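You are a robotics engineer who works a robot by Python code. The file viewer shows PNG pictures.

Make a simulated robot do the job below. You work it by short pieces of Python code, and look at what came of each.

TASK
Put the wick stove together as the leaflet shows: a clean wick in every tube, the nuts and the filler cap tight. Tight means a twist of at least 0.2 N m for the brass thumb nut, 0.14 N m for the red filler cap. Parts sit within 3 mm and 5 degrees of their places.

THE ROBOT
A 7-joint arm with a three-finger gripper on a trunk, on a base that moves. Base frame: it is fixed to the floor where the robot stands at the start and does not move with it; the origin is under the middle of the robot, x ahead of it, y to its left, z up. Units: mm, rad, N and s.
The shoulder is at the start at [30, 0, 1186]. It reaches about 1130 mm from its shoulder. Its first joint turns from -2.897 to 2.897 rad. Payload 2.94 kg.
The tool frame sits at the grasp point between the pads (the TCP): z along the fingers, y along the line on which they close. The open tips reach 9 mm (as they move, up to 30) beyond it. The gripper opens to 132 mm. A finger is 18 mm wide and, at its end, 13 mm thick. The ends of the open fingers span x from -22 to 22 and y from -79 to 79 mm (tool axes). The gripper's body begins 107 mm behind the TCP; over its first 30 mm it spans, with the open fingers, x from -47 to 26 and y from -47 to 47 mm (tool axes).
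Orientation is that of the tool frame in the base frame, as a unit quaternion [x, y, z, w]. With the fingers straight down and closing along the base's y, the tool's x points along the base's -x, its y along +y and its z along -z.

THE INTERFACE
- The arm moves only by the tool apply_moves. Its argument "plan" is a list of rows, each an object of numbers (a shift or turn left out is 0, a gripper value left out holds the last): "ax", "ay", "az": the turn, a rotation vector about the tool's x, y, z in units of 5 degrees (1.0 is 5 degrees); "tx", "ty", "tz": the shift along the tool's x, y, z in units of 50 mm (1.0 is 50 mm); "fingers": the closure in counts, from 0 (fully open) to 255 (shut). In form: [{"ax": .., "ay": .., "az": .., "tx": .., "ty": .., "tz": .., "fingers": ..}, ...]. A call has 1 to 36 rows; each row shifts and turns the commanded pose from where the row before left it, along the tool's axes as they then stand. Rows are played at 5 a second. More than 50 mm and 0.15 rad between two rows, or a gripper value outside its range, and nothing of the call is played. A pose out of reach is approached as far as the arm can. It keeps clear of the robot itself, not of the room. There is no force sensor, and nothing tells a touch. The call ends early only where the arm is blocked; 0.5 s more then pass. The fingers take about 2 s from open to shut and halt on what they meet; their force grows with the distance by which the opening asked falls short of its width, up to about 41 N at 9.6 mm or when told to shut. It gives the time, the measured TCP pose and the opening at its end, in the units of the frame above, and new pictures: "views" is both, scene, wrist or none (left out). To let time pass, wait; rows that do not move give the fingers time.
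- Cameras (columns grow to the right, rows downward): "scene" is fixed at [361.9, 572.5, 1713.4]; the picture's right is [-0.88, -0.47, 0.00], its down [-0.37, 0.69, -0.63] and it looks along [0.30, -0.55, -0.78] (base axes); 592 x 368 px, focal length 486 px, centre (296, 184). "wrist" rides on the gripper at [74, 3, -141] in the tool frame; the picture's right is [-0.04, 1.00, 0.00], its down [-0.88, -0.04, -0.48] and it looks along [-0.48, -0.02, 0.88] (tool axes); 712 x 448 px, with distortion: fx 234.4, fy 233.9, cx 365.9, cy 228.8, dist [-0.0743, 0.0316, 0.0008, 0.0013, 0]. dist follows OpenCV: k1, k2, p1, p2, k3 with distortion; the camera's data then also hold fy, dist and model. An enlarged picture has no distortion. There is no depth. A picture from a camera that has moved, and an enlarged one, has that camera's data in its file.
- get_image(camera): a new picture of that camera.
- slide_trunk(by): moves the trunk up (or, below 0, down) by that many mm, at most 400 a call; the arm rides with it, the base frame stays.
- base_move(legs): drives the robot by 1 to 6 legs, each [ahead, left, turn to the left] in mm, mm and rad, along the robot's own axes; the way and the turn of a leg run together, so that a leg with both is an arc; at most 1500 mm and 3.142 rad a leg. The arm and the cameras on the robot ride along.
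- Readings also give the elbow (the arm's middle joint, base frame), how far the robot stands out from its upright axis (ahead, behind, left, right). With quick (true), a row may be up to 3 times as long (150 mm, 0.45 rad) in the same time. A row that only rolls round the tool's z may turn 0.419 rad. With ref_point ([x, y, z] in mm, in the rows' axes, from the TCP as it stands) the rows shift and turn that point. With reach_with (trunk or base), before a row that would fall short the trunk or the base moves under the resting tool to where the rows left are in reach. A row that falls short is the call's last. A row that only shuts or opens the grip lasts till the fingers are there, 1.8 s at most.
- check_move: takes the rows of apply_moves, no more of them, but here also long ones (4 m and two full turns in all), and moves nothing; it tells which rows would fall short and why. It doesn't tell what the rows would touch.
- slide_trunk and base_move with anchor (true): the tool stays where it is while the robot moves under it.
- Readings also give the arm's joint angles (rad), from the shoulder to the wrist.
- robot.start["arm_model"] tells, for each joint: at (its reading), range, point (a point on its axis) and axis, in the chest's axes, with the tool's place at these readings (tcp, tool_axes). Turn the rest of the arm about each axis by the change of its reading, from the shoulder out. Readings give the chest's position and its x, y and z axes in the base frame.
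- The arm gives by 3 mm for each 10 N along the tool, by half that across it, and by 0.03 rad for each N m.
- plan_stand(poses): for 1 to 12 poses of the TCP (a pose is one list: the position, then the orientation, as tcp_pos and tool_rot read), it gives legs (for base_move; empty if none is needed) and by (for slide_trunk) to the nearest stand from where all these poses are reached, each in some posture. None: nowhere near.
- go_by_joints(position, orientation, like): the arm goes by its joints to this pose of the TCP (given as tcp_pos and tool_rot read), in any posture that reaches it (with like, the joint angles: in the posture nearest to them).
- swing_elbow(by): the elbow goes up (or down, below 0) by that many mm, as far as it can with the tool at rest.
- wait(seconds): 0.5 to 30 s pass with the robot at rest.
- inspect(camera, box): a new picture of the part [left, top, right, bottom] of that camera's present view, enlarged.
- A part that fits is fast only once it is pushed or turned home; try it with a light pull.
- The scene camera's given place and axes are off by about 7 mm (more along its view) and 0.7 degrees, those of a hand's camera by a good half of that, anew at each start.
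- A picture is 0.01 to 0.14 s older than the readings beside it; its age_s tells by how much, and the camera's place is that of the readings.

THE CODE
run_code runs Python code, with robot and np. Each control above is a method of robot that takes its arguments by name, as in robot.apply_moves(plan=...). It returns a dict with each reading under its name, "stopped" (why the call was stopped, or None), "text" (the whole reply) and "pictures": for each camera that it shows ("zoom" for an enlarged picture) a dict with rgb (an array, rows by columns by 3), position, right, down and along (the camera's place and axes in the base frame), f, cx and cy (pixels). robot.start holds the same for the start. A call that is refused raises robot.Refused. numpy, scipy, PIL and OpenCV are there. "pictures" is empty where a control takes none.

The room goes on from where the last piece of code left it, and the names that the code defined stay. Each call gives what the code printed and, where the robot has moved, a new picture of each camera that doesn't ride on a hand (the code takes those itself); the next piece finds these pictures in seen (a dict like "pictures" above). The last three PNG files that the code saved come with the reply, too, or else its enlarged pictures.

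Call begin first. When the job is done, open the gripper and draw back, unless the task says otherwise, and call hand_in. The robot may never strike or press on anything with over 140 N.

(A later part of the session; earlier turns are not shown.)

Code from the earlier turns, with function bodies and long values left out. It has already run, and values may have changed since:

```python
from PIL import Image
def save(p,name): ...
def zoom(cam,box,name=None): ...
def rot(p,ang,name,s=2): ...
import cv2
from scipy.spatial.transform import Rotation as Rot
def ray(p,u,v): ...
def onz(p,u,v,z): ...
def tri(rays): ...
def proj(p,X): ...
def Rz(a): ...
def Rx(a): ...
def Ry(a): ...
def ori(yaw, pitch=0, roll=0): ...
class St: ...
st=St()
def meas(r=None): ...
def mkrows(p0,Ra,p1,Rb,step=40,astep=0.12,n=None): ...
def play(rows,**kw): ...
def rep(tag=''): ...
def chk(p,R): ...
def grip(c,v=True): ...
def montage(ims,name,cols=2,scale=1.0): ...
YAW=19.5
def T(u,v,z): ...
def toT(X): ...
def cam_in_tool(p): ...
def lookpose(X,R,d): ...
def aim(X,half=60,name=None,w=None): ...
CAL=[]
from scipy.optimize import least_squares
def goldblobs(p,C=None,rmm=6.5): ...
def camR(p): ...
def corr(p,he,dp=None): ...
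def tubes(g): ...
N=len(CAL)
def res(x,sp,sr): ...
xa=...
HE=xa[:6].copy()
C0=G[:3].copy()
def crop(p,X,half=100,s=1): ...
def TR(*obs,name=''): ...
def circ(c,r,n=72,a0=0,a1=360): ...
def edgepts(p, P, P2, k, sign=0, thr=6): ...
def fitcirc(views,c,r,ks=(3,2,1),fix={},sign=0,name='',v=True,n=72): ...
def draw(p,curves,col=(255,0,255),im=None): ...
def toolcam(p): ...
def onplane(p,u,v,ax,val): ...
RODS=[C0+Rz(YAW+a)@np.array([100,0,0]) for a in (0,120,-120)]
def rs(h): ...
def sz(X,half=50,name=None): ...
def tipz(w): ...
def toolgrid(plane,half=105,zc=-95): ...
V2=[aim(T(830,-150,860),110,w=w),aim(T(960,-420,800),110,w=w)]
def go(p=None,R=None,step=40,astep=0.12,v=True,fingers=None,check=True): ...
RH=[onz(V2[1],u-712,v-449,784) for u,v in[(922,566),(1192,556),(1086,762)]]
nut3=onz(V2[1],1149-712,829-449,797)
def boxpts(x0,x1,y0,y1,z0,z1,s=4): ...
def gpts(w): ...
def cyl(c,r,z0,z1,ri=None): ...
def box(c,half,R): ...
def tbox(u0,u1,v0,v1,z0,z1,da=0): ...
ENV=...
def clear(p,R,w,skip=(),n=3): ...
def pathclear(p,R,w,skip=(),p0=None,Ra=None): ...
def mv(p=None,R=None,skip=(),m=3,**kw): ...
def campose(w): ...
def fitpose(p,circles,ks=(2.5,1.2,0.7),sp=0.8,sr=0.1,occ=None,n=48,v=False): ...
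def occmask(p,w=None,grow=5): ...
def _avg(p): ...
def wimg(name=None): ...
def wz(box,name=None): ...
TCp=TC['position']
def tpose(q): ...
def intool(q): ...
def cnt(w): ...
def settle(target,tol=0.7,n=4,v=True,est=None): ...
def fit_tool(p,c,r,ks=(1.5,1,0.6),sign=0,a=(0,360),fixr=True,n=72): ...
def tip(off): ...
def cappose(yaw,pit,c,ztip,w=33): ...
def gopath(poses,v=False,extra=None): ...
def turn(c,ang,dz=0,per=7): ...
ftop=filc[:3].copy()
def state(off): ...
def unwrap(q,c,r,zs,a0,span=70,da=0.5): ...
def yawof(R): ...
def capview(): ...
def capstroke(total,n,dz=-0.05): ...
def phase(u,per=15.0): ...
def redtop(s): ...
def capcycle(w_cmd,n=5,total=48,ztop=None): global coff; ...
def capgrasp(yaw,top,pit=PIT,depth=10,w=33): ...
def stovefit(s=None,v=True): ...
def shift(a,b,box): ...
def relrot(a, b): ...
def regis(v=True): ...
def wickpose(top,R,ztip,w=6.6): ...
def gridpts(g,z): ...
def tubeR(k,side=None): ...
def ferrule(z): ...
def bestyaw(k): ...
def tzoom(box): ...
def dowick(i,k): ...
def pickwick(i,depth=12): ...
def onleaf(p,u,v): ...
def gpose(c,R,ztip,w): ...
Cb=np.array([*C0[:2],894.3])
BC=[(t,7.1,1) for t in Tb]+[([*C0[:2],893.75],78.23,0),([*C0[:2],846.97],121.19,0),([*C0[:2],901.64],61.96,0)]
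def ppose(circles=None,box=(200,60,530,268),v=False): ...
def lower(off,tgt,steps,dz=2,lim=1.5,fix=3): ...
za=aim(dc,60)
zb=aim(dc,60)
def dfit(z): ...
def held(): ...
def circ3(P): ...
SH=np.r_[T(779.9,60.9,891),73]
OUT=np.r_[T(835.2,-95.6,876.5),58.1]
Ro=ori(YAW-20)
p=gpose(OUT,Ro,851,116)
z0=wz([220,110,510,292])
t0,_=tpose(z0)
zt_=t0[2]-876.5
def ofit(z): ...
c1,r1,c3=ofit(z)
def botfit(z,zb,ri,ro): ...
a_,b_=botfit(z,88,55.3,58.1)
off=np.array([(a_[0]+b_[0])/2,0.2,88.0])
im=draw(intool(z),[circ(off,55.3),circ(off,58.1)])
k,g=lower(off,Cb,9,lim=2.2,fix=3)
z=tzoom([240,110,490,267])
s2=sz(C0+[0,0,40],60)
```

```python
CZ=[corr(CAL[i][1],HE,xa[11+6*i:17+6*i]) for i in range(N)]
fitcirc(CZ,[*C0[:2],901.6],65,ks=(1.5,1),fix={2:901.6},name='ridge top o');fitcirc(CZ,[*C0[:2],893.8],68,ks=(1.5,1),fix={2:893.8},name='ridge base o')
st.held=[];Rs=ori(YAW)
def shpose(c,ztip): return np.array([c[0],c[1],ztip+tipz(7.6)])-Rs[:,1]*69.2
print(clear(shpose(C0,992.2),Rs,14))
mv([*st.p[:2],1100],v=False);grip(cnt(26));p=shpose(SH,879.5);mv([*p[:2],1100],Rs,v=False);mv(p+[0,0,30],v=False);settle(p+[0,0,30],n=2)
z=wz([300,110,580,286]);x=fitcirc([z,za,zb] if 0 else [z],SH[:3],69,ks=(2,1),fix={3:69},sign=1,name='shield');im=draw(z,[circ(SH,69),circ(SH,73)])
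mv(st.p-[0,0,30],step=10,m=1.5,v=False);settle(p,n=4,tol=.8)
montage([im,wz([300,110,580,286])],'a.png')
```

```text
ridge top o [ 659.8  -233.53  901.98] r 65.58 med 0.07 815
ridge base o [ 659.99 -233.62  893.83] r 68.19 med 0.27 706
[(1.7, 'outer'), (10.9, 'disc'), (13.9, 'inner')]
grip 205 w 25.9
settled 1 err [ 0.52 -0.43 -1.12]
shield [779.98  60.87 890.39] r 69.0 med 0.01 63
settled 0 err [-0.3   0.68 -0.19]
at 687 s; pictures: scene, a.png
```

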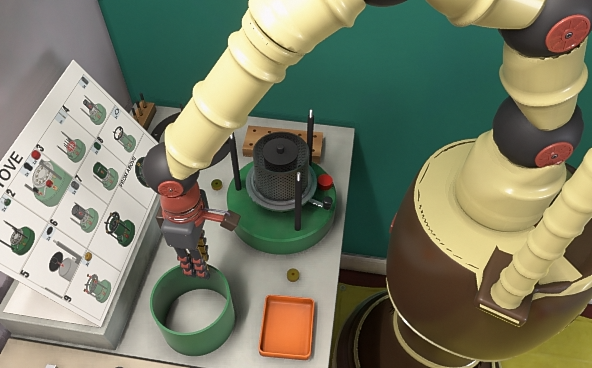

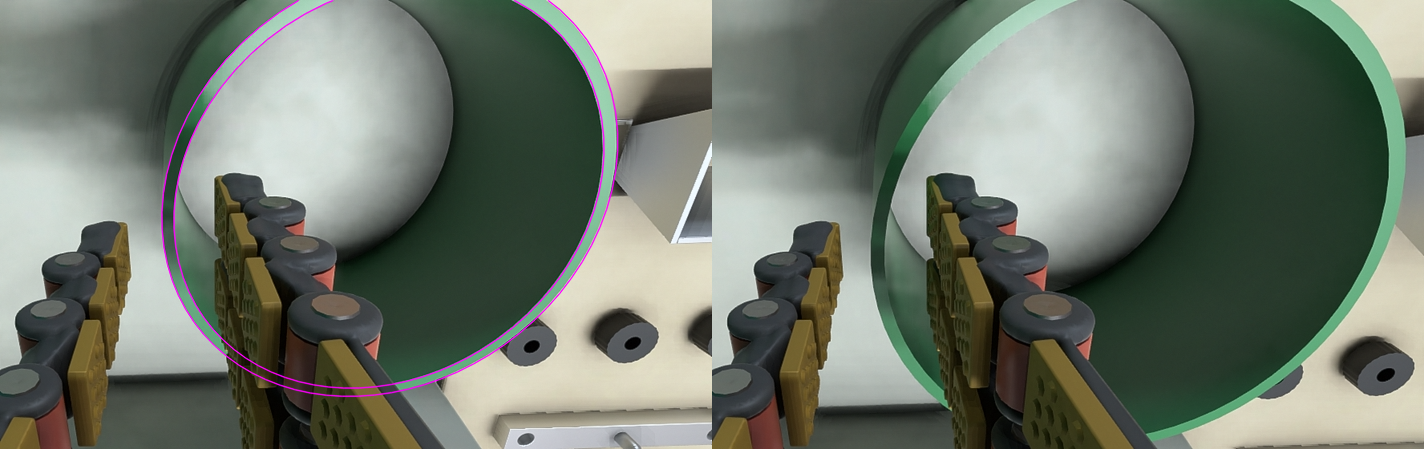

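```python
SBOX=[290,70,610,340]
def cylpts(x,r,h,n=120):
    Rr=Rot.from_rotvec(np.radians([x[3],x[4],0])).as_matrix();return circ([0,0,h],r,n)@Rr.T+x[:3]
def shfit(z,x,ks=(3,1.5,.8),H=110.5):
    q=intool(z);occ=occmask(z);x=np.array(x,float)
    for k in ks:
        D=[]
        for r,h,sg in[(69,0,0),(69,H,0)]:
            P=cylpts(x,r,h);e,nr,ok=edgepts(q,P,cylpts(x,r+1,h),min(k,2 if h==0 else k)*q['f']/np.linalg.norm(P.mean(0)-TCp),sg)
            ij=np.clip(np.round(e).astype(int),0,[711,447]);ok&=~occ[ij[:,1],ij[:,0]]
            if h>0:
                poly=proj(q,cylpts(x,67,0)).astype(np.float32);ok&=np.array([cv2.pointPolygonTest(poly,(float(u),float(v)),False)>0 for u,v in e])
            D.append((r,h,e[ok],nr[ok],ok))
        s=least_squares(lambda y:np.concatenate([((proj(q,cylpts(y,r,h)[ok])-e)*nr).sum(1) for r,h,e,nr,ok in D]),x,loss='cauchy',f_scale=0.7);x=s.x
    return x,np.median(abs(s.fun))
z=wz(SBOX);t,R=tpose(z);xs=np.r_[R.T@(np.array([*SH[:2],890.6])-t),0,0];xs,m_=shfit(z,xs);print('before',xs,m_)
grip(cnt(11));grip(255);st.last=robot.wait(seconds=0.5);z=wz(SBOX);xs,m_=shfit(z,xs);print('gripped',xs,m_)
for dz in(2,2,2,3,3):
    go(st.p+[0,0,dz],v=False);z=wz(SBOX);xs,m_=shfit(z,xs);print(dz,xs,round(m_,2),st.last['gripper_width'],tpose(z)[0]-st.p)
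    if abs(xs[3])>4: break
montage([draw(intool(z),[cylpts(xs,69,0),cylpts(xs,69,110.5)]),sz(SH[:3]-[0,0,50],65)],'a.png')
```

```text
before [ 0.5  69.14 14.95 -0.36 -0.18] 0.10112599892913125
grip 234 w 10.7
grip 255 w 6.8
gripped [ 0.61 69.94 15.96 -0.65 -0.33] 0.13971928736024503
2 [ 0.53 69.93 15.92 -0.66 -0.34] 0.14 6.4 [ 1.81 -0.73 -0.45]
2 [ 0.43 70.08 16.75 -0.03 -0.28] 0.13 6.4 [ 0.53 -0.79  0.42]
2 [ 0.43 70.17 17.06  0.18 -0.3 ] 0.14 6.4 [ 0.78 -1.09 -1.08]
3 [ 0.44 70.16 17.08  0.23 -0.35] 0.13 6.4 [ 0.78 -0.02  0.62]
3 [ 0.45 70.18 17.16  0.23 -0.37] 0.15 6.4 [ 1.09 -0.42 -0.13]
at 693 s; pictures: scene, a.png
```

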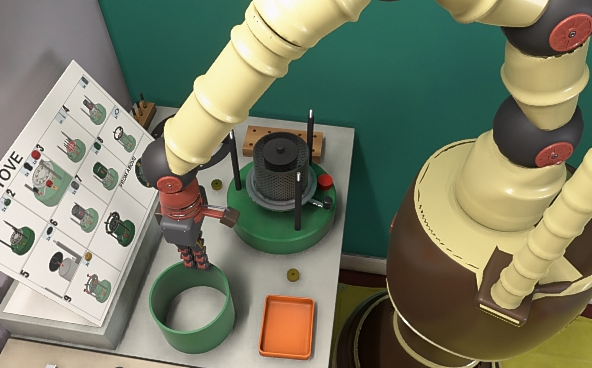

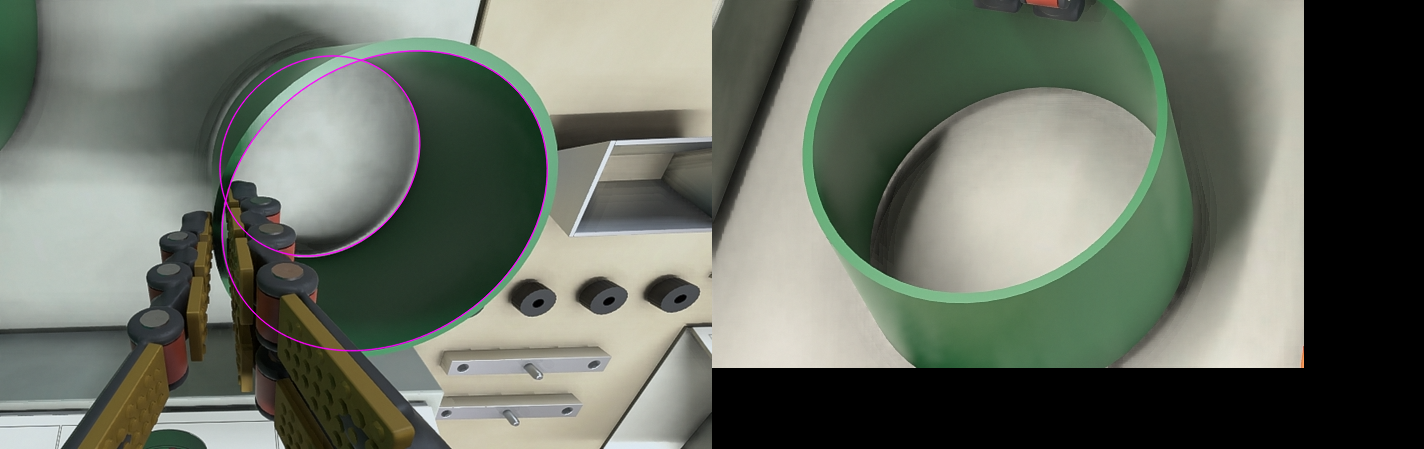

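```python
del ENV['shield']
def shcheck(tag):
    global xs
    z=wz(SBOX);x2,m_=shfit(z,xs,ks=(1.5,.8));print(tag,x2,round(m_,2),st.last['gripper_width']);assert abs(x2[3])<2.5 and abs(x2[2]-17.2)<2.5;xs=x2;return z
st.last=robot.wait(seconds=4);shcheck('wait')
for dz in (10,30,80):
    mv(st.p+[0,0,dz],step=6 if dz<20 else 10,v=False);shcheck(dz)
mv([*st.p[:2],1185],step=12,v=False);shcheck('top')
def soff(): return cylpts(xs,69,110.5).mean(0)
p=Cb-Rs@soff();mv([*p[:2],1185],step=12,v=False);z=shcheck('over')
BS=[([*C0[:2],893.75],78.23,0),([*C0[:2],846.97],121.19,0),([*C0[:2],901.98],65.58,0),([*ftop[:2],864.2],16.7,0),([*T(658.96,-233.65,0)[:2],989.2],58.1,0)]
def spose():
    z=wz(SBOX);m=occmask(z);q=intool(z);P=np.vstack([cylpts(xs,74,0),cylpts(xs,74,110.5)]);mm=np.zeros(m.shape,np.uint8);cv2.fillConvexPoly(mm,cv2.convexHull(np.round(proj(q,P)).astype(np.int32)),1)
    a_=np.zeros_like(mm);b_=a_.copy();cv2.fillConvexPoly(a_,np.round(proj(q,cylpts(xs,67,0))).astype(np.int32),1);cv2.fillConvexPoly(b_,np.round(proj(q,cylpts(xs,67,110.5))).astype(np.int32),1)
    m|=(mm>0)&~((a_>0)&(b_>0));q2,x=fitpose(z,BS,occ=m,sp=0.5,sr=0.1,ks=(2,1.2,0.8));st.q=q2;st.dx=x;return tpose(q2)
t,R=spose();print(t+R@soff()-Cb,st.dx)
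montage([draw(st.q,[circ(c,r) for c,r,_ in BS]),sz(C0+[0,0,130],80)],'a.png')
```

```text
wait [ 0.42 70.25 17.31  0.32 -0.39] 0.13 6.4
10 [ 0.43 70.16 17.25  0.32 -0.33] 0.13 6.4
30 [ 0.43 70.21 17.37  0.37 -0.36] 0.15 6.4
80 [ 0.41 70.21 17.45  0.38 -0.36] 0.13 6.4
top [ 0.42 70.21 17.45  0.49 -0.35] 0.14 6.4
over [ 0.4  70.39 17.91  0.6  -0.42] 0.17 6.4
[  1.23  -2.6  161.12] [ 0.44 -0.36  0.91  0.07 -0.03 -0.03]
at 709 s; pictures: scene, a.png
```

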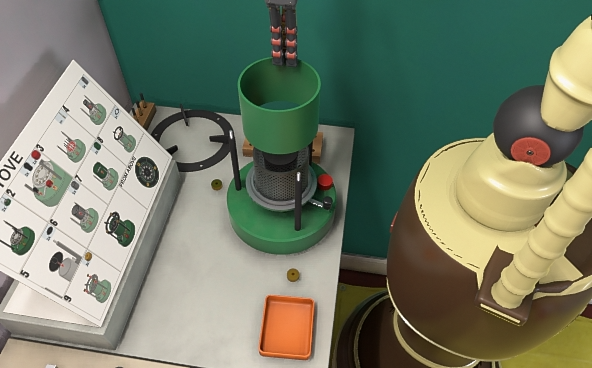

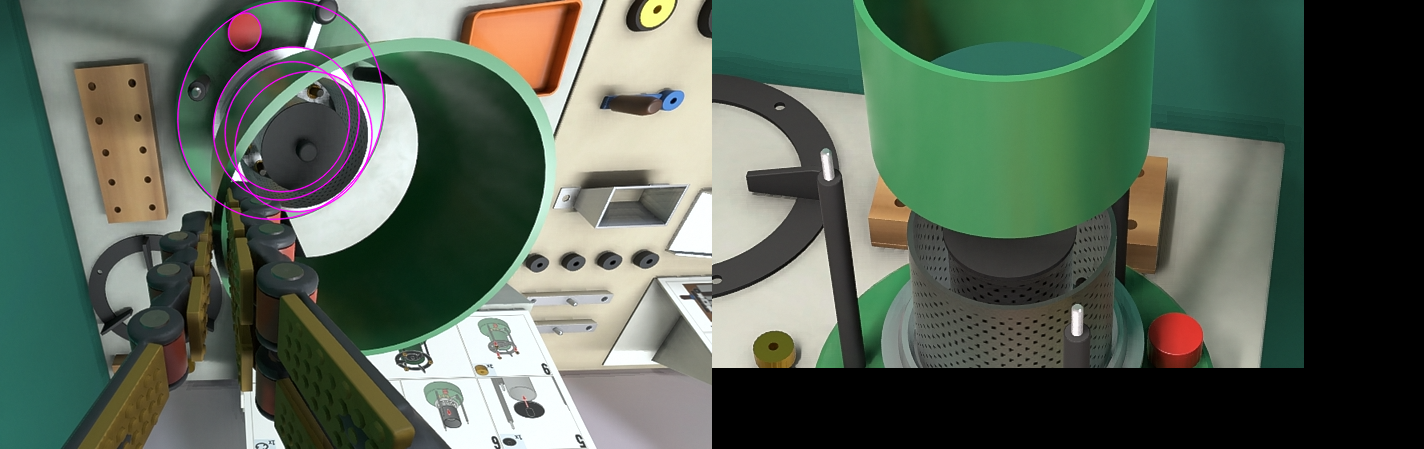

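```python
ax=R@Rot.from_rotvec(np.radians([xs[3],xs[4],0])).as_matrix()[:,2];rv=np.cross(ax,[0,0,-1]);print('tilt',np.degrees(rv))
go(st.p,Rot.from_rotvec(rv).as_matrix()@st.R,v=False)
def stip():
    t,R=spose();return t+R@soff()
k=stip();go(st.p+(Cb-k)*[1,1,0]-[0,0,45],step=12,v=False);shcheck('a');k=stip();print(k-Cb)
go(st.p+(Cb-k)*[1,1,0]*.8-[0,0,10],step=10,v=False);k=stip();print(k-Cb)
mv(st.p+(Cb-k)*[1,1,0]*.8-[0,0,k[2]-Cb[2]-16],step=12,v=False)
z=wz(SBOX)
def topfit(z):
    q=intool(z);occ=occmask(z);x=xs.copy()
    for k in(1.5,.8):
        P=cylpts(x,69,0);e,nr,ok=edgepts(q,P,cylpts(x,70,0),k*q['f']/180);ij=np.clip(np.round(e).astype(int),0,[711,447]);ok&=~occ[ij[:,1],ij[:,0]]
        x=least_squares(lambda y:np.r_[((proj(q,cylpts(y,69,0))-e)*nr).sum(1)[ok],(y[3:]-xs[3:])*2],x,loss='cauchy',f_scale=.7).x
    return x
print(topfit(z),xs);settle(Cb+[0,0,13],est=stip,n=4,tol=.7)
montage([draw(st.q,[circ(c,r) for c,r,_ in BS]),sz(C0+[0,0,30],60)],'a.png')
```

```text
tilt [0.66 0.45 0.  ]
a [ 0.4  70.45 18.06  0.68 -0.46] 0.14 6.4
[ -0.46   0.24 118.21]
[  1.62   0.89 108.68]
[ 0.39 70.07 17.18  1.24 -0.19] [ 0.4  70.45 18.06  0.68 -0.46]
settled 1 err [-0.02  0.05  0.45]
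at 714 s; pictures: scene, a.png
```

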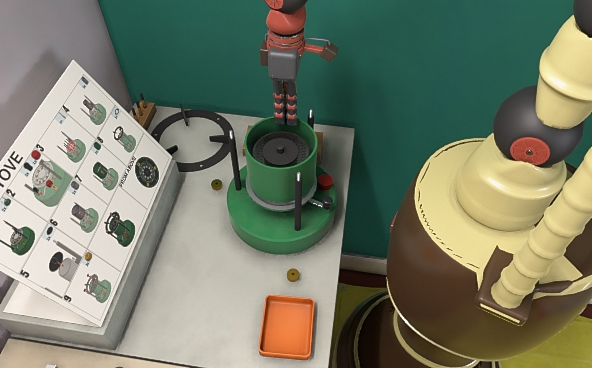

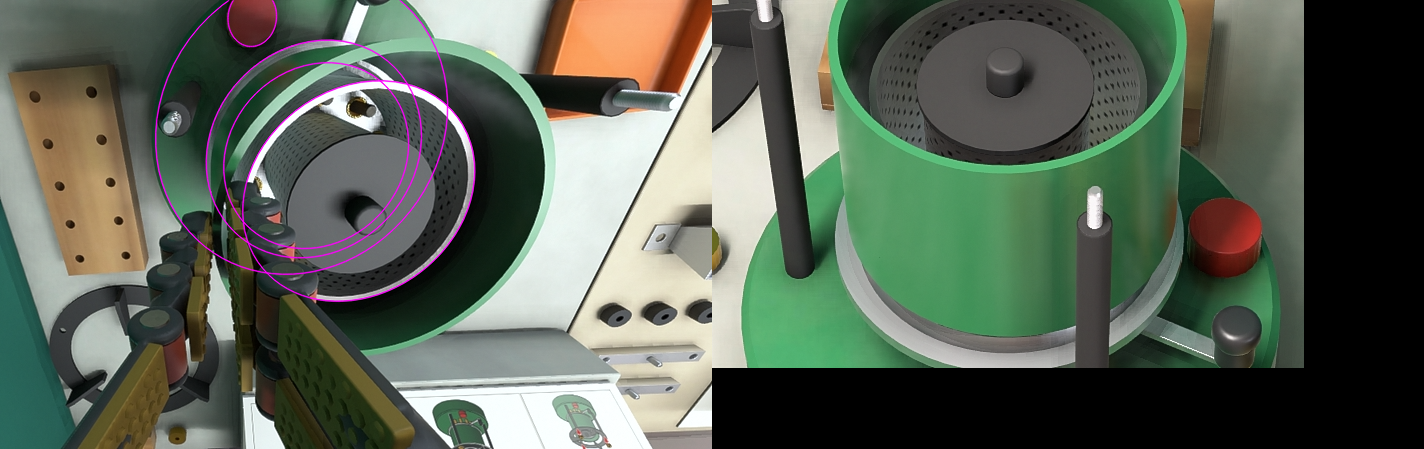

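```python
def scenefit(s,c,r,a,ks=(2,1),sign=0):
    x=np.array(c[:2],float);n=180;ang=np.linspace(0,360,n,endpoint=False);a0=np.degrees(np.arctan2(*(s['position']-c)[1::-1]));sel=np.abs((ang-a0+180)%360-180)<=a
    for k in ks:
        e,nr,ok=edgepts(s,circ([*x,c[2]],r,n),circ([*x,c[2]],r+1,n),k*s['f']/1050,sign);ok&=sel
        x=least_squares(lambda y:((proj(s,circ([*y,c[2]],r,n))-e)*nr).sum(1)[ok],x,loss='cauchy',f_scale=.5).x
    return x-C0[:2]
s=sz(C0+[0,0,50],65);print('bottom',scenefit(s,Cb+[0,0,13.4],73,70),'top',scenefit(s,Cb+[0,0,124],69,180),'burner',scenefit(s,Cb-[0,0,.5],78.2,60))
def state(off=None):
    t,R=spose();return t+R@soff(),t-st.p
k,g=lower(None,Cb,10,lim=1.8,fix=2);z=wz(SBOX);print(topfit(z),clear(tpose(z)[0],st.R,8))
s=sz(C0+[0,0,50],65);print('bottom',scenefit(s,Cb-[0,0,1],73,70),'top',scenefit(s,Cb+[0,0,109.5],69,180));save(s,'a.png')
```

```text
bottom [0.41 1.34] top [-0.23 -1.79] burner [ 0.28 -0.64]
0 [-0.51  0.31 12.22] give [-0.54  0.12  0.68]
1 [-0.24  0.04  9.37] give [-0.27  0.23 -0.1 ]
2 [-0.04  0.    7.77] give [-0.25  0.27  0.37]
3 [-0.08  0.59  6.06] give [-0.25  0.71  0.59]
4 [-0.    0.77  3.91] give [-0.23  0.97  0.48]
5 [-0.45  0.2   1.75] give [-0.85  0.32  0.32]
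6 [-0.28  0.23 -0.17] give [-0.48  0.28  0.33]
7 [ 0.08  0.36 -1.87] give [-0.    0.34  0.56]
8 [-0.18  1.06 -3.67] give [-0.32  0.64  0.56]
9 [-0.31  1.33 -3.86] give [-0.46  0.87  2.35]
[ 0.38 69.92 16.68  0.94 -0.13] [(0.9, 'outer'), (15.0, 'disc'), (18.0, 'inner')]
bottom [-0.13 -1.18] top [-1.4   0.71]
at 720 s; pictures: scene, a.png
```

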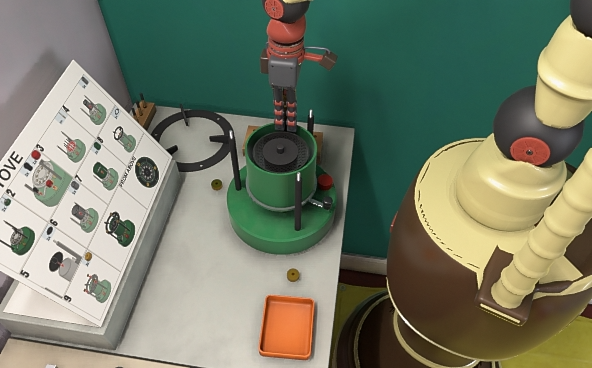

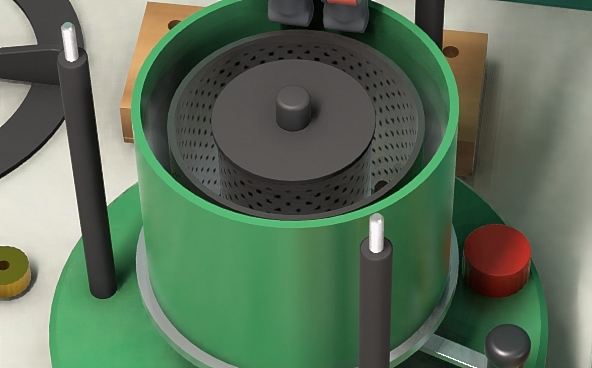

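```python
go(st.p+[0,0,2.6],v=False);grip(cnt(13));go(st.p+[0,0,30],step=10,v=False)
def state(off):
    t,R=ppose();return t+R@off,t-st.p
ENV['shield']=cyl(C0,73.5,893,1004,69);mv([*st.p[:2],1110],ori(YAW),v=False);grip(0);R=ori(YAW,-20);mv(lookpose([*C0[:2],1000],R,290),R,v=False)
z=aim([*C0[:2],990],130);z,_=fitpose(z,[([*C0[:2],846.97],121.19,0),([*ftop[:2],864.2],16.7,0),([*C0[:2],893.75],78.23,0)],occ=occmask(z),sp=.5,v=True)
shC=fitcirc([z],[*C0[:2],1003],69,fix={3:69},ks=(2,1),name='shield');fitcirc([z],[*C0[:2],989],58.1,fix={3:58.1},ks=(1.5,1),name='outer');fitcirc([z],[*C0[:2],991],37.35,fix={3:37.35},ks=(1.5,1),name='disc')
RC=np.mean(RH,0);mv(T(800,-400,1100),ori(YAW),v=False);mv(T(880,-410,960),ori(YAW,-10),v=False);r1=aim(RC,150);n1=aim(nut3,60)
mv(T(830,-380,930),ori(YAW,15),v=False);r2=aim(RC,130);n2=aim(nut3,60)
montage([z,r1,r2,n2],'a.png')
```

```text
grip 230 w 13.2
grip 0 w 131.9
fit [-0.24  0.15  0.12  0.04  0.11  0.02] 126 0.37846591025128606
shield [ 658.46 -234.25 1002.3 ] r 69.0 med 0.01 95
outer [ 659.09 -233.92  989.27] r 58.1 med 0.05 94
disc [ 660.34 -232.97  988.27] r 37.35 med 0.05 95
at 732 s; pictures: scene, a.png
```

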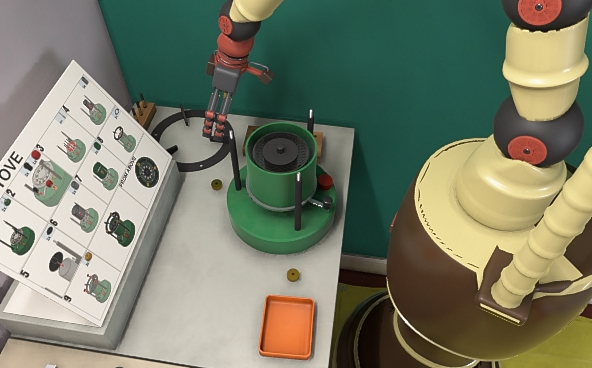

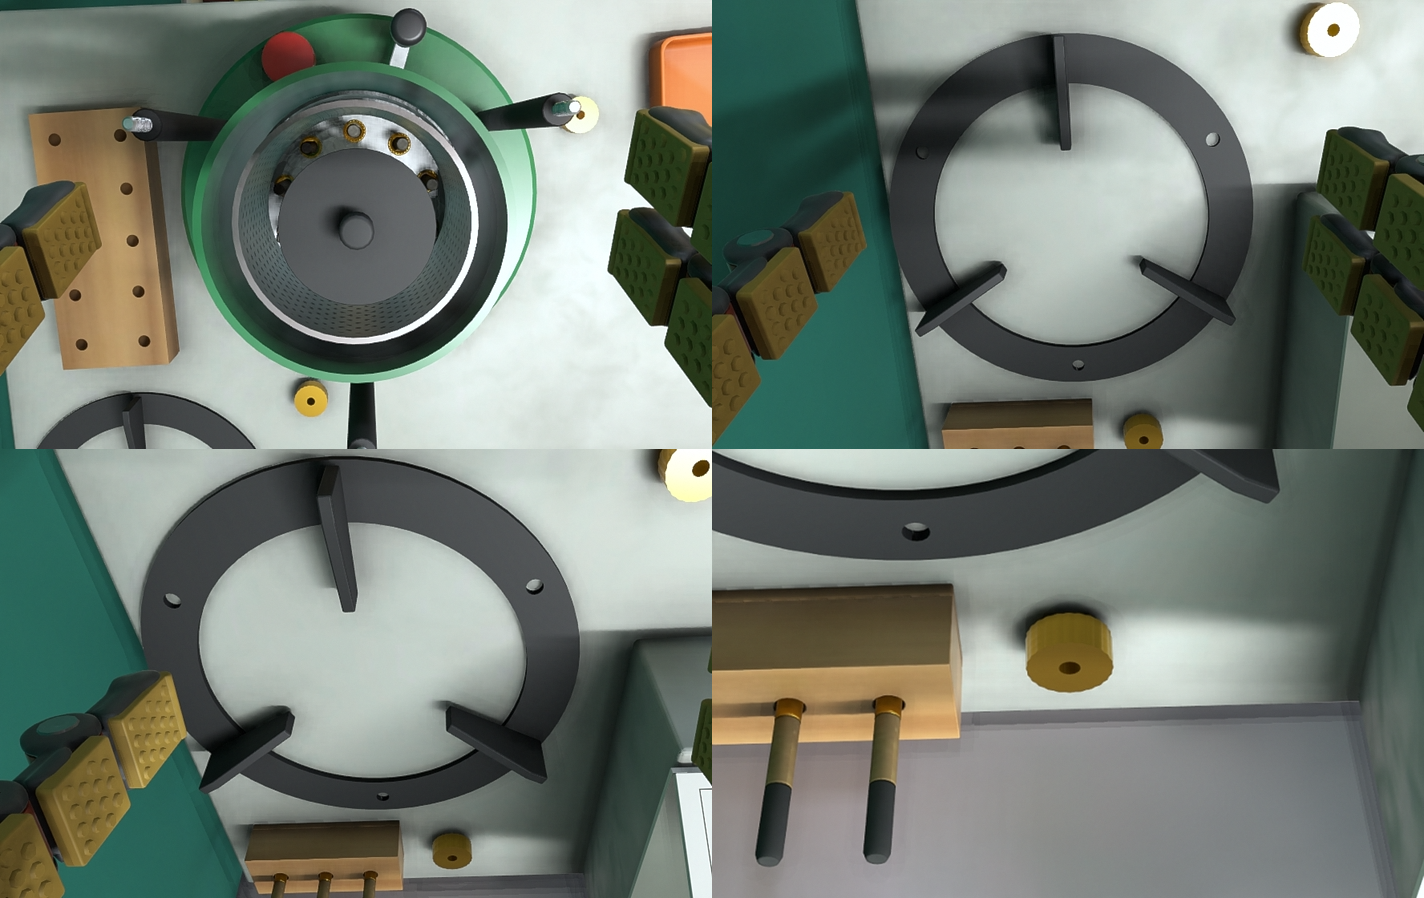

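```python
ro=fitcirc([r1,r2,V2[1]],RC,112,ks=(3,1.5,1),name='ring outer');ri=fitcirc([r1,r2,V2[1]],ro[:3],85,ks=(3,1.5,1),name='ring inner')
HO=[TR((r1,*a),(r2,*b),name='hole') for a,b in[((922,152),(172,600)),((1213,139),(535,586)),((1078,365),(383,797))]]
HO=[fitcirc([r1,r2,V2[1]],[*h[:2],784],4.2,fix={2:784},ks=(1,.6),name='hole') for h in HO]
RC=np.mean([h[:3] for h in HO],0);print(toT(RC))
for nm,a,b in[('F out',(1058,38),(329,466)),('F in',(1066,149),(349,610)),('L in',(1004,267),(291,717)),('L out',(919,333),(204,790)),('R in',(1142,262),(448,710)),('R out',(1233,319),(545,779))]:
    X=TR((r1,*a),(r2,*b),name=nm);print('   r',np.linalg.norm((X-RC)[:2]).round(1),'ang',(np.degrees(np.arctan2(*(X-RC)[1::-1]))-YAW).round(1))
n3=fitcirc([n1,n2,V2[1]],nut3,13.6,ks=(2,1),name='nut3');TR((n2,1070,668),(r1,1144,440),(V2[1],1149,829),name='nut3 hole')
for u,v in[(962,710),(1362,703),(951,585)]: print(toT(onz(n2,u-712,v-449,780)))
for u,v in[(857,10),(887,210),(925,430)]: print(toT(onz(r1,u-712,v,780)))
z=aim(T(860,-425,800),60,'a.png')
```

```text
ring outer [ 936.91 -424.35  784.08] r 113.78 med 0.17 179
ring inner [ 935.64 -424.14  784.89] r 85.41 med 0.13 174
hole [ 886.77 -511.37  782.5 ] [0.34, 0.34]
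hole [ 886.55 -336.36  783.92] [0.38, 0.38]
hole [1037.61 -423.8   784.33] [0.42, 0.42]
hole [ 886.69 -511.34  784.  ] r 3.56 med 0.16 147
hole [ 886.68 -336.84  784.  ] r 4.15 med 0.2 192
hole [1037.55 -423.94  784.  ] r 3.98 med 0.14 183
[ 936.97 -424.04  784.  ]
F out [ 825.99 -425.18  783.6 ] [0.41, 0.41]
   r 111.0 ang -179.4
F in [ 886.1  -423.59  798.72] [0.25, 0.25]
   r 50.9 ang -180.5
L in [ 961.53 -467.59  787.83] [0.34, 0.34]
   r 50.0 ang -60.6
L out [ 993.62 -520.02  811.57] [0.26, 0.26]
   r 111.5 ang -59.5
R in [ 962.67 -379.58  785.62] [0.15, 0.15]
   r 51.4 ang 60.0
R out [ 990.34 -327.69  814.69] [0.53, 0.53]
   r 110.1 ang 61.0
nut3 [1092.63 -380.69  795.32] r 13.58 med 0.19 179
nut3 hole [1091.18 -380.76  796.88] [0.85, 0.27, 0.94]
[1138.5 -417.8  780. ]
[1141.62 -280.24  780.  ]
[1068.64 -415.9   780.  ]
[ 805.72 -537.84  780.  ]
[ 922.67 -539.83  780.  ]
[1090.47 -539.01  780.  ]
at 732 s; pictures: a.png
```

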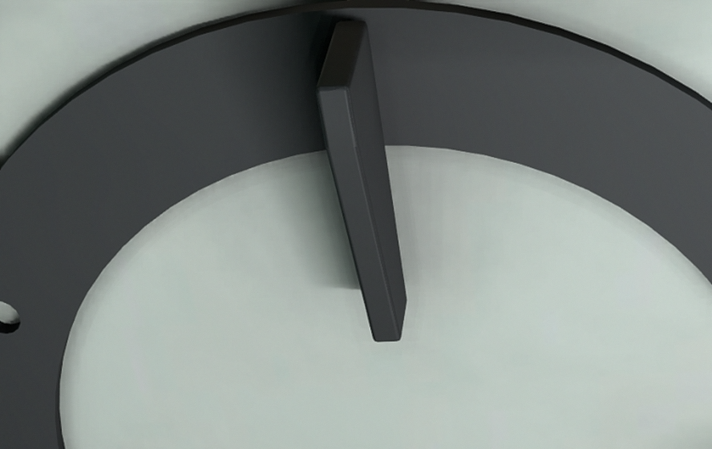

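```python
nut3=np.r_[T(1091.8,-380.7,0)[:2],796.5];ENV['nut3']=cyl(nut3,14,780,797)
ENV['ring']=cyl(RC,114,780,784,86);Rr_=ori(YAW)
grip(cnt(24));p=RC*[1,1,0]+T(-70,0,785.6+tipz(6));mv(p+[0,0,50],Rr_,v=False);settle(p+[0,0,48],n=2);mv(st.p-[0,0,38],step=13,v=False);settle(p+[0,0,10],n=2);go(st.p-[0,0,9],step=5,v=False);settle(p+[0,0,1],n=3,tol=.8)
RBOX=[150,110,580,380]
def ringpts(x):
    Rr=Rot.from_rotvec(np.radians(x[3:6])).as_matrix()
    L=[(circ([0,0,0],113.8,200),circ([0,0,0],114.8,200)),(circ([0,0,0],85.8,200),circ([0,0,0],86.8,200))]
    for a in(180,60,-60):
        c=[100*np.cos(np.radians(a)),100*np.sin(np.radians(a)),0];L.append((circ(c,4.05,24),circ(c,5,24)))
    return [(A@Rr.T+x[:3],B@Rr.T+x[:3]) for A,B in L]
def ringfit(z,x,ks=(2.5,1.2,.7)):
    q=intool(z);occ=occmask(z);x=np.array(x,float)
    for k in ks:
        D=[]
        for j,(A,B) in enumerate(ringpts(x)):
            e,nr,ok=edgepts(q,A,B,max(2,(k if j<2 else min(k,1.5))*q['f']/200));ij=np.clip(np.round(e).astype(int),0,[711,447]);ok&=~occ[ij[:,1],ij[:,0]]
            facing=((B-A)*(TCp-A))[:,:2].sum(1)   # use only edges where the top face itself makes the outline
            ok&=(facing<0) if j==0 else (facing>0)
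            D.append((e,nr,ok,1 if j<2 else 2))
        s=least_squares(lambda y:np.concatenate([w_*((proj(q,A)-e)*nr).sum(1)[ok] for (A,B),(e,nr,ok,w_) in zip(ringpts(y),D)]),x,loss='cauchy',f_scale=.5);x=s.x
    return x,round(float(np.median(abs(s.fun))),2),[int(d[2].sum()) for d in D]
z=wz(RBOX);t,R=tpose(z);xr=np.r_[R.T@(RC-t),0,0,0];xr,m_,nn=ringfit(z,xr);print('before',xr,m_,nn)
Image.fromarray(draw(intool(z),[A for A,B in ringpts(xr)])).save('a.png')
```

```text
grip 209 w 23.5
settled 1 err [ 0.36 -0.48 -0.74]
settled 1 err [ 0.23 -0.37 -0.94]
settled 2 err [ 0.26 -0.39 -0.31]
before [-70.48  -0.18  28.03   0.3   -0.14   0.07] 0.21 [75, 2, 9, 8, 8]
at 738 s; pictures: scene, a.png
```

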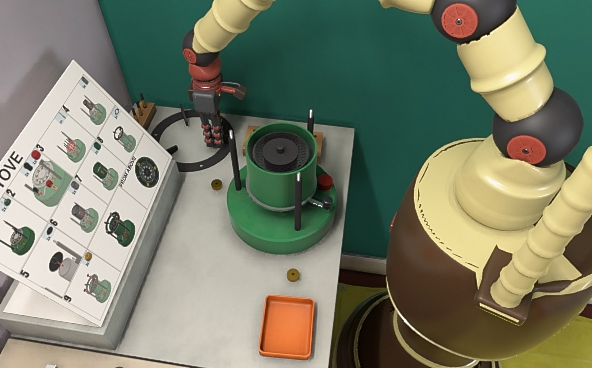

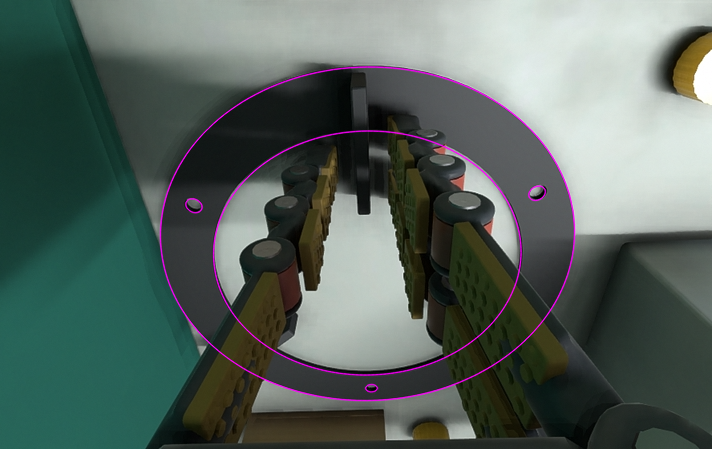

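```python
def ringsil(x,cam):
    Rr=Rot.from_rotvec(np.radians(x[3:6])).as_matrix();out_=[]
    for j,(A,B) in enumerate(ringpts(x)):
        facing=((B-A)*(cam-A)).sum(1);wall=(facing>0) if j==0 else (facing<0);d=wall[:,None]*Rr[:,2]*4.0;out_.append((A+d,B+d,wall))
    return out_
def ringfit(z,x,ks=(2.5,1.2,.7)):
    q=intool(z);occ=occmask(z);x=np.array(x,float)
    for k in ks:
        D=[];S_=ringsil(x,TCp)
        for j,(A,B,wall) in enumerate(S_):
            e,nr,ok=edgepts(q,A,B,max(2,(k if j<2 else min(k,1.5))*q['f']/200),sign=1 if j==0 else -1);ij=np.clip(np.round(e).astype(int),0,[711,447]);ok&=~occ[ij[:,1],ij[:,0]]&(wall==np.roll(wall,1))&(wall==np.roll(wall,-1))
            D.append((e,nr,ok,1 if j<2 else 1.5,wall))
        def f(y):
            n_=Rot.from_rotvec(np.radians(y[3:6])).as_matrix()[:,2]*4
            return np.concatenate([w_*((proj(q,A+wall[:,None]*n_)-e)*nr).sum(1)[ok] for (A,B),(e,nr,ok,w_,wall) in zip(ringpts(y),D)])
        s=least_squares(f,x,loss='cauchy',f_scale=.5);x=s.x
    return x,round(float(np.median(abs(s.fun))),2),[int(d[2].sum()) for d in D]
print(ringfit(z,xr));go(st.p-[0,0,1],v=False)
grip(cnt(9));grip(255);st.last=robot.wait(seconds=0.5);z=wz(RBOX);xr,m_,nn=ringfit(z,xr);print('gripped',xr,m_,nn);del ENV['ring']
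for dz in(2,2,2,3,3):
    go(st.p+[0,0,dz]+T(0,0.6,0),v=False);z=wz(RBOX);xr,m_,nn=ringfit(z,xr);t,R=tpose(z);print(dz,xr,m_,st.last['gripper_width'],t-st.p,np.degrees(Rot.from_matrix(R@st.R.T).as_rotvec()))
    if abs(xr[4])>4: break
Image.fromarray(draw(intool(z),[A for A,B in ringpts(xr)])).save('a.png')
```

```text
(array([-70.49,  -0.17,  27.69,   0.36,  -0.38,  -0.  ]), 0.21, [100, 36, 13, 16, 15])
grip 238 w 9.3
grip 255 w 5.9
gripped [-70.28  -0.87  25.84  -0.42  -0.54  -0.09] 0.4 [101, 73, 12, 13, 18]
2 [-70.21  -0.91  25.76  -0.38  -0.39  -0.04] 0.28 5.9 [ 0.05 -2.43 -2.26] [-0.15  0.42 -0.21]
2 [-70.13  -0.89  25.87  -0.37  -0.3    0.02] 0.25 5.9 [ 0.56 -1.91 -3.03] [-0.18  0.73 -0.21]
2 [-70.05  -0.85  26.8   -0.61   0.41  -0.07] 0.23 5.9 [ 0.65 -3.08 -1.27] [-0.27  0.85 -0.13]
3 [-70.01  -0.88  27.97  -0.79   1.39  -0.25] 0.25 5.9 [ 1.16 -2.26 -2.32] [-0.26  0.8  -0.18]
3 [-69.93  -0.59  29.02   0.81   0.22  -1.12] 0.5 5.9 [ 0.32 -1.56 -1.06] [-0.37  0.3  -0.13]
at 745 s; pictures: scene, a.png
```

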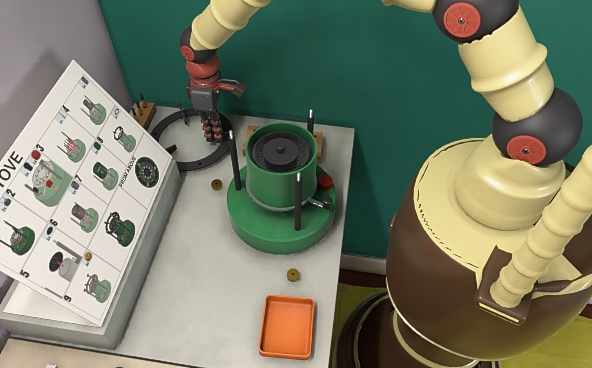

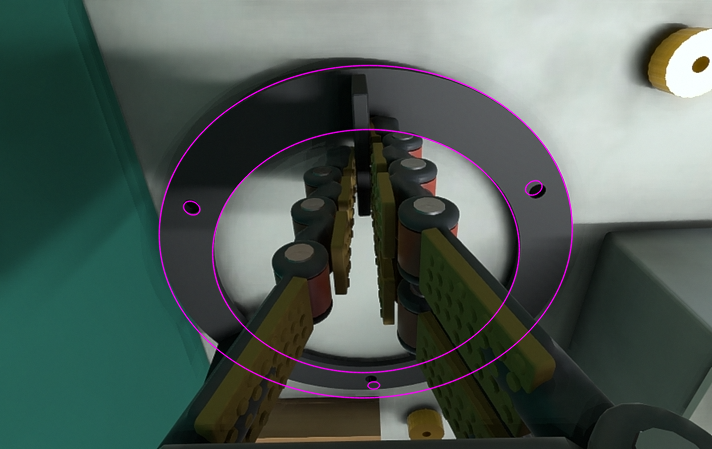

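```python
def ringfit2(z,x):
    best=None
    for da in(0,1.5,3,4.5,6):
        y=np.array(x,float);y[4]+=da;y[2]+=70*np.radians(da);r=ringfit(z,y)
        if best is None or r[1]<best[1]: best=r
    return best
def ringworld(z,x):
    t,R=tpose(z);A=ringpts(x)[0][0]@R.T+t;return A[:,2].min()-4,A[:,2].max()-4
z=wz(RBOX);xr,m_,nn=ringfit2(z,[-70,-0.88,27.97,-0.7,1.39,-0.2]);print(xr,m_,nn,ringworld(z,xr))
montage([draw(intool(z),[A for A,B in ringpts(xr)]),sz(RC,55)],'a.png')
```

```text
[-48.78  -2.79  17.86  -5.76   3.72  35.43] 0.0 [0, 3, 0, 0, 0] (np.float64(789.0088188869767), np.float64(815.2457978557444))
at 745 s; pictures: a.png
```

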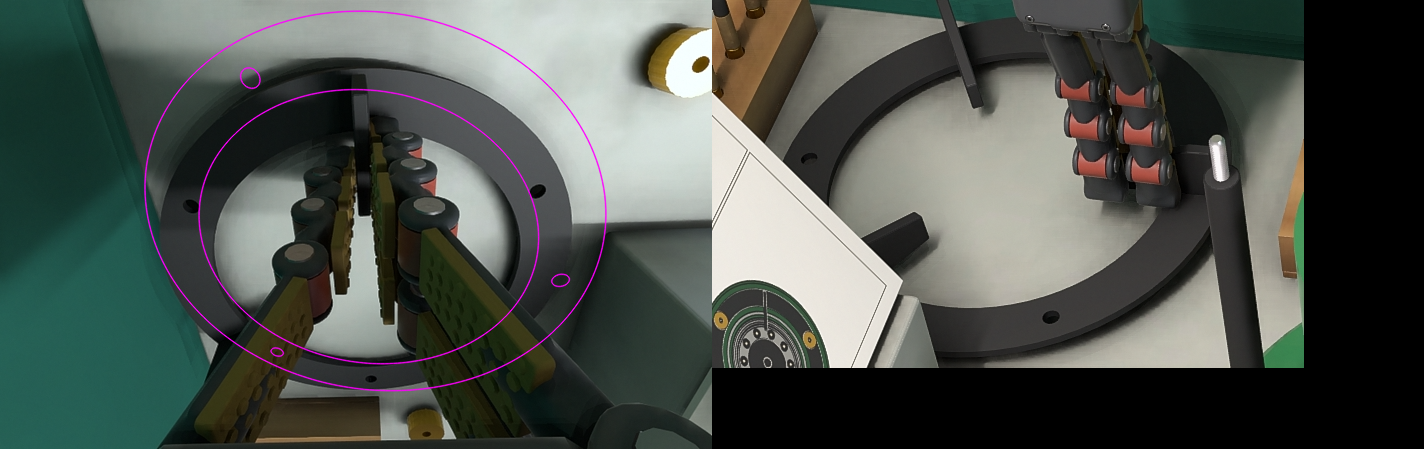

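```python
def holes(x): return np.array([A.mean(0) for A,B in ringpts(x)[2:]])
q=intool(z);print(proj(q,holes([-70,-0.88,27.97,-0.7,1.39,-0.2])))
s=least_squares(lambda y:np.r_[(proj(q,holes(y))-[[371,379],[538,190],[191,206]]).ravel(),(y[:2]-[-70,-.9])*1],[-70,-0.88,27.97,-0.7,1.39,-0.2]);print(s.x,s.fun)
xr,m_,nn=ringfit(z,s.x,ks=(1.2,.7));print(xr,m_,nn,ringworld(z,xr))
Image.fromarray(draw(intool(z),[A for A,B in ringpts(xr)])).save('a.png')
```

```text
[[370.56 383.81]
 [537.39 194.13]
 [191.68 205.11]]
[-69.11  -0.07  28.92   0.98   2.58  -0.09] [ 0.24 -0.   -0.5   0.44 -0.06 -0.03  0.89  0.83]
[-68.79  -0.15  28.39   0.85   3.25  -0.23] 0.09 [25, 52, 6, 0, 0] (np.float64(783.8770541416858), np.float64(799.0136636201289))
at 745 s; pictures: a.png
```

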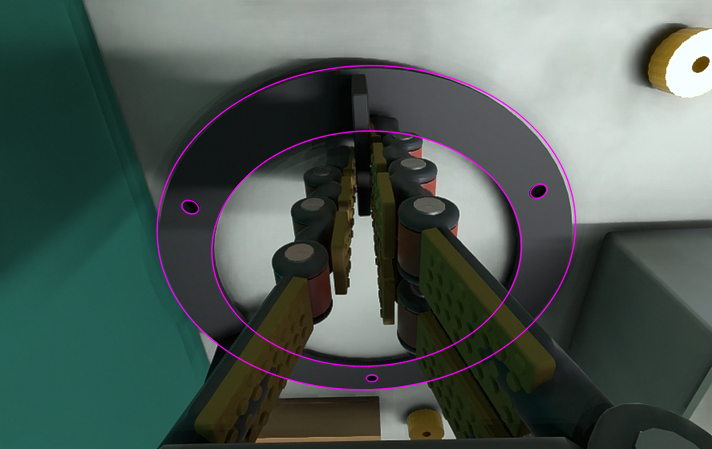

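```python
def ringfit(z,x,ks=(2.0,1.2,.7)):
    q=intool(z);occ=occmask(z);x=np.array(x,float);x0=x.copy()
    for k in ks:
        D=[]
        for j,(A,B,wall) in enumerate(ringsil(x,TCp)):
            A,B=ringpts(x)[j]
            e,nr,ok=edgepts(q,A,B,max(2,(k if j<2 else min(k,1.5))*q['f']/200),thr=3);ij=np.clip(np.round(e).astype(int),0,[711,447]);ok&=~occ[ij[:,1],ij[:,0]]
            if j<2: ok&=~wall
            D.append((e,nr,ok,1 if j<2 else 1.5))
        s=least_squares(lambda y:np.concatenate([w_*((proj(q,A)-e)*nr).sum(1)[ok] for (A,B),(e,nr,ok,w_) in zip(ringpts(y),D)]+[(y-x0)*0.3]),x,loss='cauchy',f_scale=.5);x=s.x
    return x,int((abs(s.fun)<0.6).sum()),[int(d[2].sum()) for d in D]
def ringfit2(z,x):
    c=[]
    for da in(-1,0,1,2,3):
        y=np.array(x,float);y[4]+=da;y[2]+=70*np.radians(da);c.append(ringfit(z,y))
    return max(c,key=lambda r:r[1])
xr,m_,nn=ringfit2(z,s.x);print(xr,m_,nn,ringworld(z,xr))
for dz in(3,3,3,3):
    go(st.p+[0,0,dz],v=False);z=wz(RBOX);xr,m_,nn=ringfit2(z,xr);t,R=tpose(z);print(dz,xr,m_,st.last['gripper_width'],ringworld(z,xr),np.degrees(Rot.from_matrix(R@st.R.T).as_rotvec()))
    if abs(xr[4])>7: break
montage([draw(intool(z),[A for A,B in ringpts(xr)]),sz(RC,55)],'a.png')
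```

```text
[-69.29  -0.38  29.29   0.57   2.88  -0.22] 132 [42, 41, 24, 24, 24] (np.float64(783.8179018592477), np.float64(797.2625919089696))
3 [-69.25  -0.36  29.34   0.6    2.91  -0.21] 127 5.9 (np.float64(787.4582868952496), np.float64(800.312546060059)) [-0.05  0.27 -0.16]
3 [-69.23  -0.37  29.35   0.56   2.93  -0.24] 131 5.9 (np.float64(790.3690129677663), np.float64(803.4310296398729)) [ 0.01  0.35 -0.21]
3 [-69.27  -0.34  29.45   0.61   2.91  -0.25] 136 5.9 (np.float64(793.1973559488025), np.float64(806.4601640345526)) [ 0.01  0.42 -0.26]
3 [-69.83  -0.91  30.31   0.54   2.67  -0.35] 142 5.9 (np.float64(796.351114722344), np.float64(808.4649955992709)) [-0.02  0.37 -0.26]
at 747 s; pictures: scene, a.png
```

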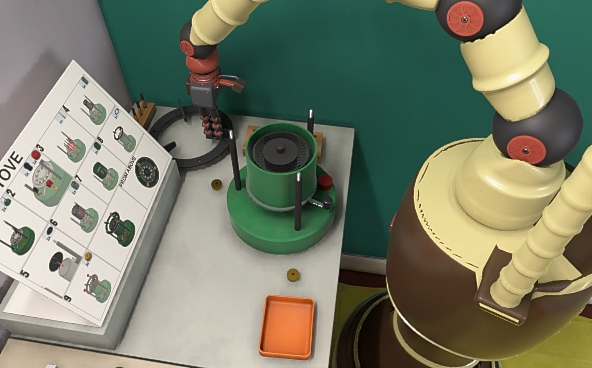

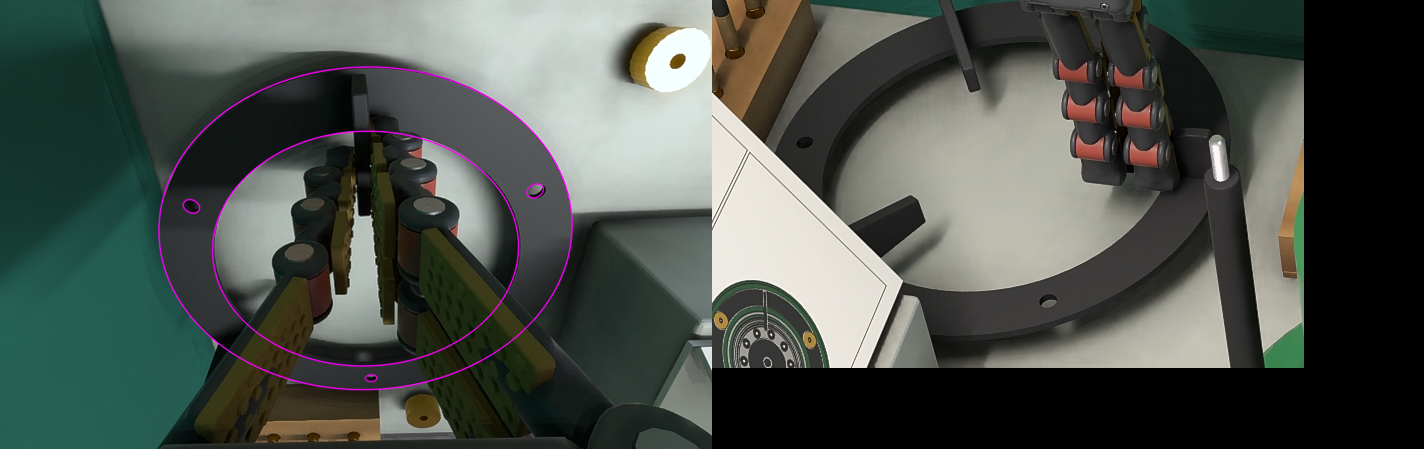

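```python
def rcheck(tag):
    global xr
    z=wz(RBOX);x,m_,nn=ringfit(z,xr,ks=(1.5,.7));print(tag,x,m_,st.last['gripper_width'],np.round(ringworld(z,x),1));assert abs(x[4]-2.8)<2.5 and abs(x[2]-30)<3;xr=x;return z
st.last=robot.wait(seconds=5);z=rcheck('wait')
def rlevel(z):
    t,R=tpose(z);ax=R@Rot.from_rotvec(np.radians(xr[3:6])).as_matrix()[:,2];return Rot.from_rotvec(np.cross(ax,[0,0,-1])).as_matrix()
go(st.p+T(0,7,5),rlevel(z)@st.R,astep=0.015,v=False);z=rcheck('level')
for dz in(20,50,90,110):
    mv(st.p+[0,0,dz],step=8 if dz<30 else 12,v=False);z=rcheck(dz)
Image.fromarray(draw(intool(z),[A for A,B in ringpts(xr)])).save('a.png')
```

```text
wait [-69.84  -0.92  30.37   0.53   2.67  -0.35] 140 5.9 [796.4 808.5]
level [-69.79  -0.89  30.46   0.57   2.76  -0.35] 144 5.9 [810.8 811.1]
20 [-69.8   -0.89  30.53   0.57   2.75  -0.34] 138 5.9 [829.6 830.3]
50 [-69.77  -0.89  30.51   0.59   2.78  -0.33] 135 5.9 [879.3 880.1]
90 [-69.74  -0.82  30.74   0.74   2.78  -0.36] 134 5.9 [969.9 970.7]
110 [-69.78  -0.78  30.79   0.76   2.82  -0.32] 136 5.9 [1078.5 1079.5]
at 761 s; pictures: scene, a.png
```

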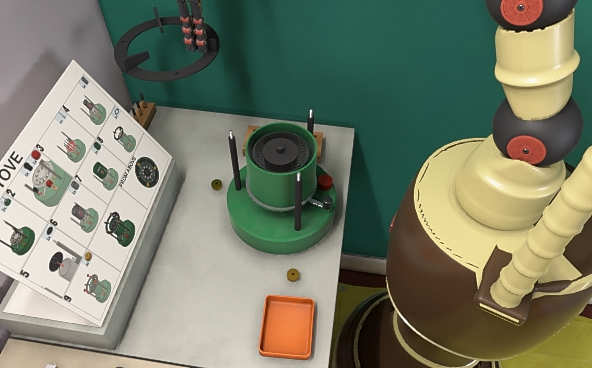

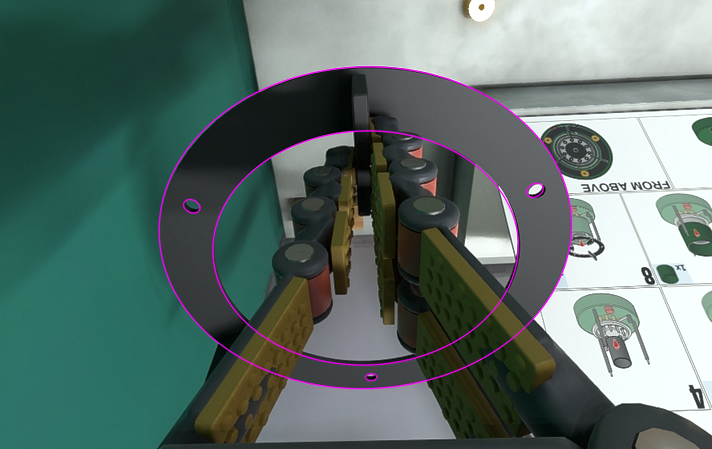

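```python
def rworld(t,R): return holes(xr)@R.T+t
mv(st.p+T(-180,20,0),step=14,v=False);z=rcheck('a');t,R=tpose(z);c=rworld(t,R).mean(0)
mv(st.p+(C0-c)*[1,1,0],step=14,v=False);z=rcheck('b');t,R=tpose(z);go(st.p,rlevel(z)@st.R,v=False);c=rworld(t,R).mean(0)
go(st.p+np.r_[(C0-c)[:2],1049-c[2]],step=8,v=False)
BR=[([*C0[:2],846.97],121.19,0),([*ftop[:2],864.2],16.7,0),(shC[:3],69,0),(shC[:3],73,0),([*T(659,-233.8,0)[:2],989.2],58.1,0)]
def rpose():
    z=wz(RBOX);m=occmask(z);q=intool(z);a_=np.zeros(m.shape,np.uint8);P=ringpts(xr)
    cv2.fillPoly(a_,[np.round(proj(q,P[0][1])).astype(np.int32)],1);cv2.fillPoly(a_,[np.round(proj(q,P[1][0])).astype(np.int32)],0);m|=cv2.dilate(a_,np.ones((9,9),np.uint8))>0
    q2,x=fitpose(z,BR,occ=m,sp=0.5,sr=0.1,ks=(2,1.2,0.8));st.q=q2;st.dx=x;return tpose(q2)
z=rcheck('c');t,R=rpose();H=rworld(t,R);print(st.dx);ST=np.array([RODS[0],RODS[1],RODS[2]]);print([toT(h-s_) for h,s_ in zip(H,ST)])
w=wimg();w['position']=st.q['position'];w['right'],w['down'],w['along']=camR(st.q).T
def pz(X,half=60):
    z=aim(X,half,w=w);z['position']=st.q['position'];z['right'],z['down'],z['along']=camR(st.q).T;return z
ZW=[pz(h) for h in H];ZS=[sz(h,49) for h in H]
def ov(p,j,half=60): 
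    q=dict(p);q['rgb']=draw(p,[circ(H[j],4.05),circ(ST[j],2)]);return np.hstack([crop(p,H[j]-[0,0,8],half,2),crop(q,H[j]-[0,0,8],half,2)])
montage([ov(ZW[j],j) for j in range(3)]+[ov(ZS[j],j) for j in range(3)],'a.png',cols=3)
```

```text
a [-69.69  -0.75  30.78   0.74   2.93  -0.31] 138 5.9 [1079.9 1081.2]
b [-69.77  -0.86  30.9    0.71   3.03  -0.3 ] 135 5.9 [1079.9 1080.6]
c [-69.79  -0.85  30.9    0.7    2.98  -0.3 ] 136 5.9 [1045.5 1046.2]
[0.58 0.34 0.31 0.13 0.07 0.  ]
[array([-0.17,  0.36, 16.99]), array([-0.29,  0.14, 17.08]), array([-0.04,  0.14, 17.2 ])]
at 769 s; pictures: scene, a.png
```

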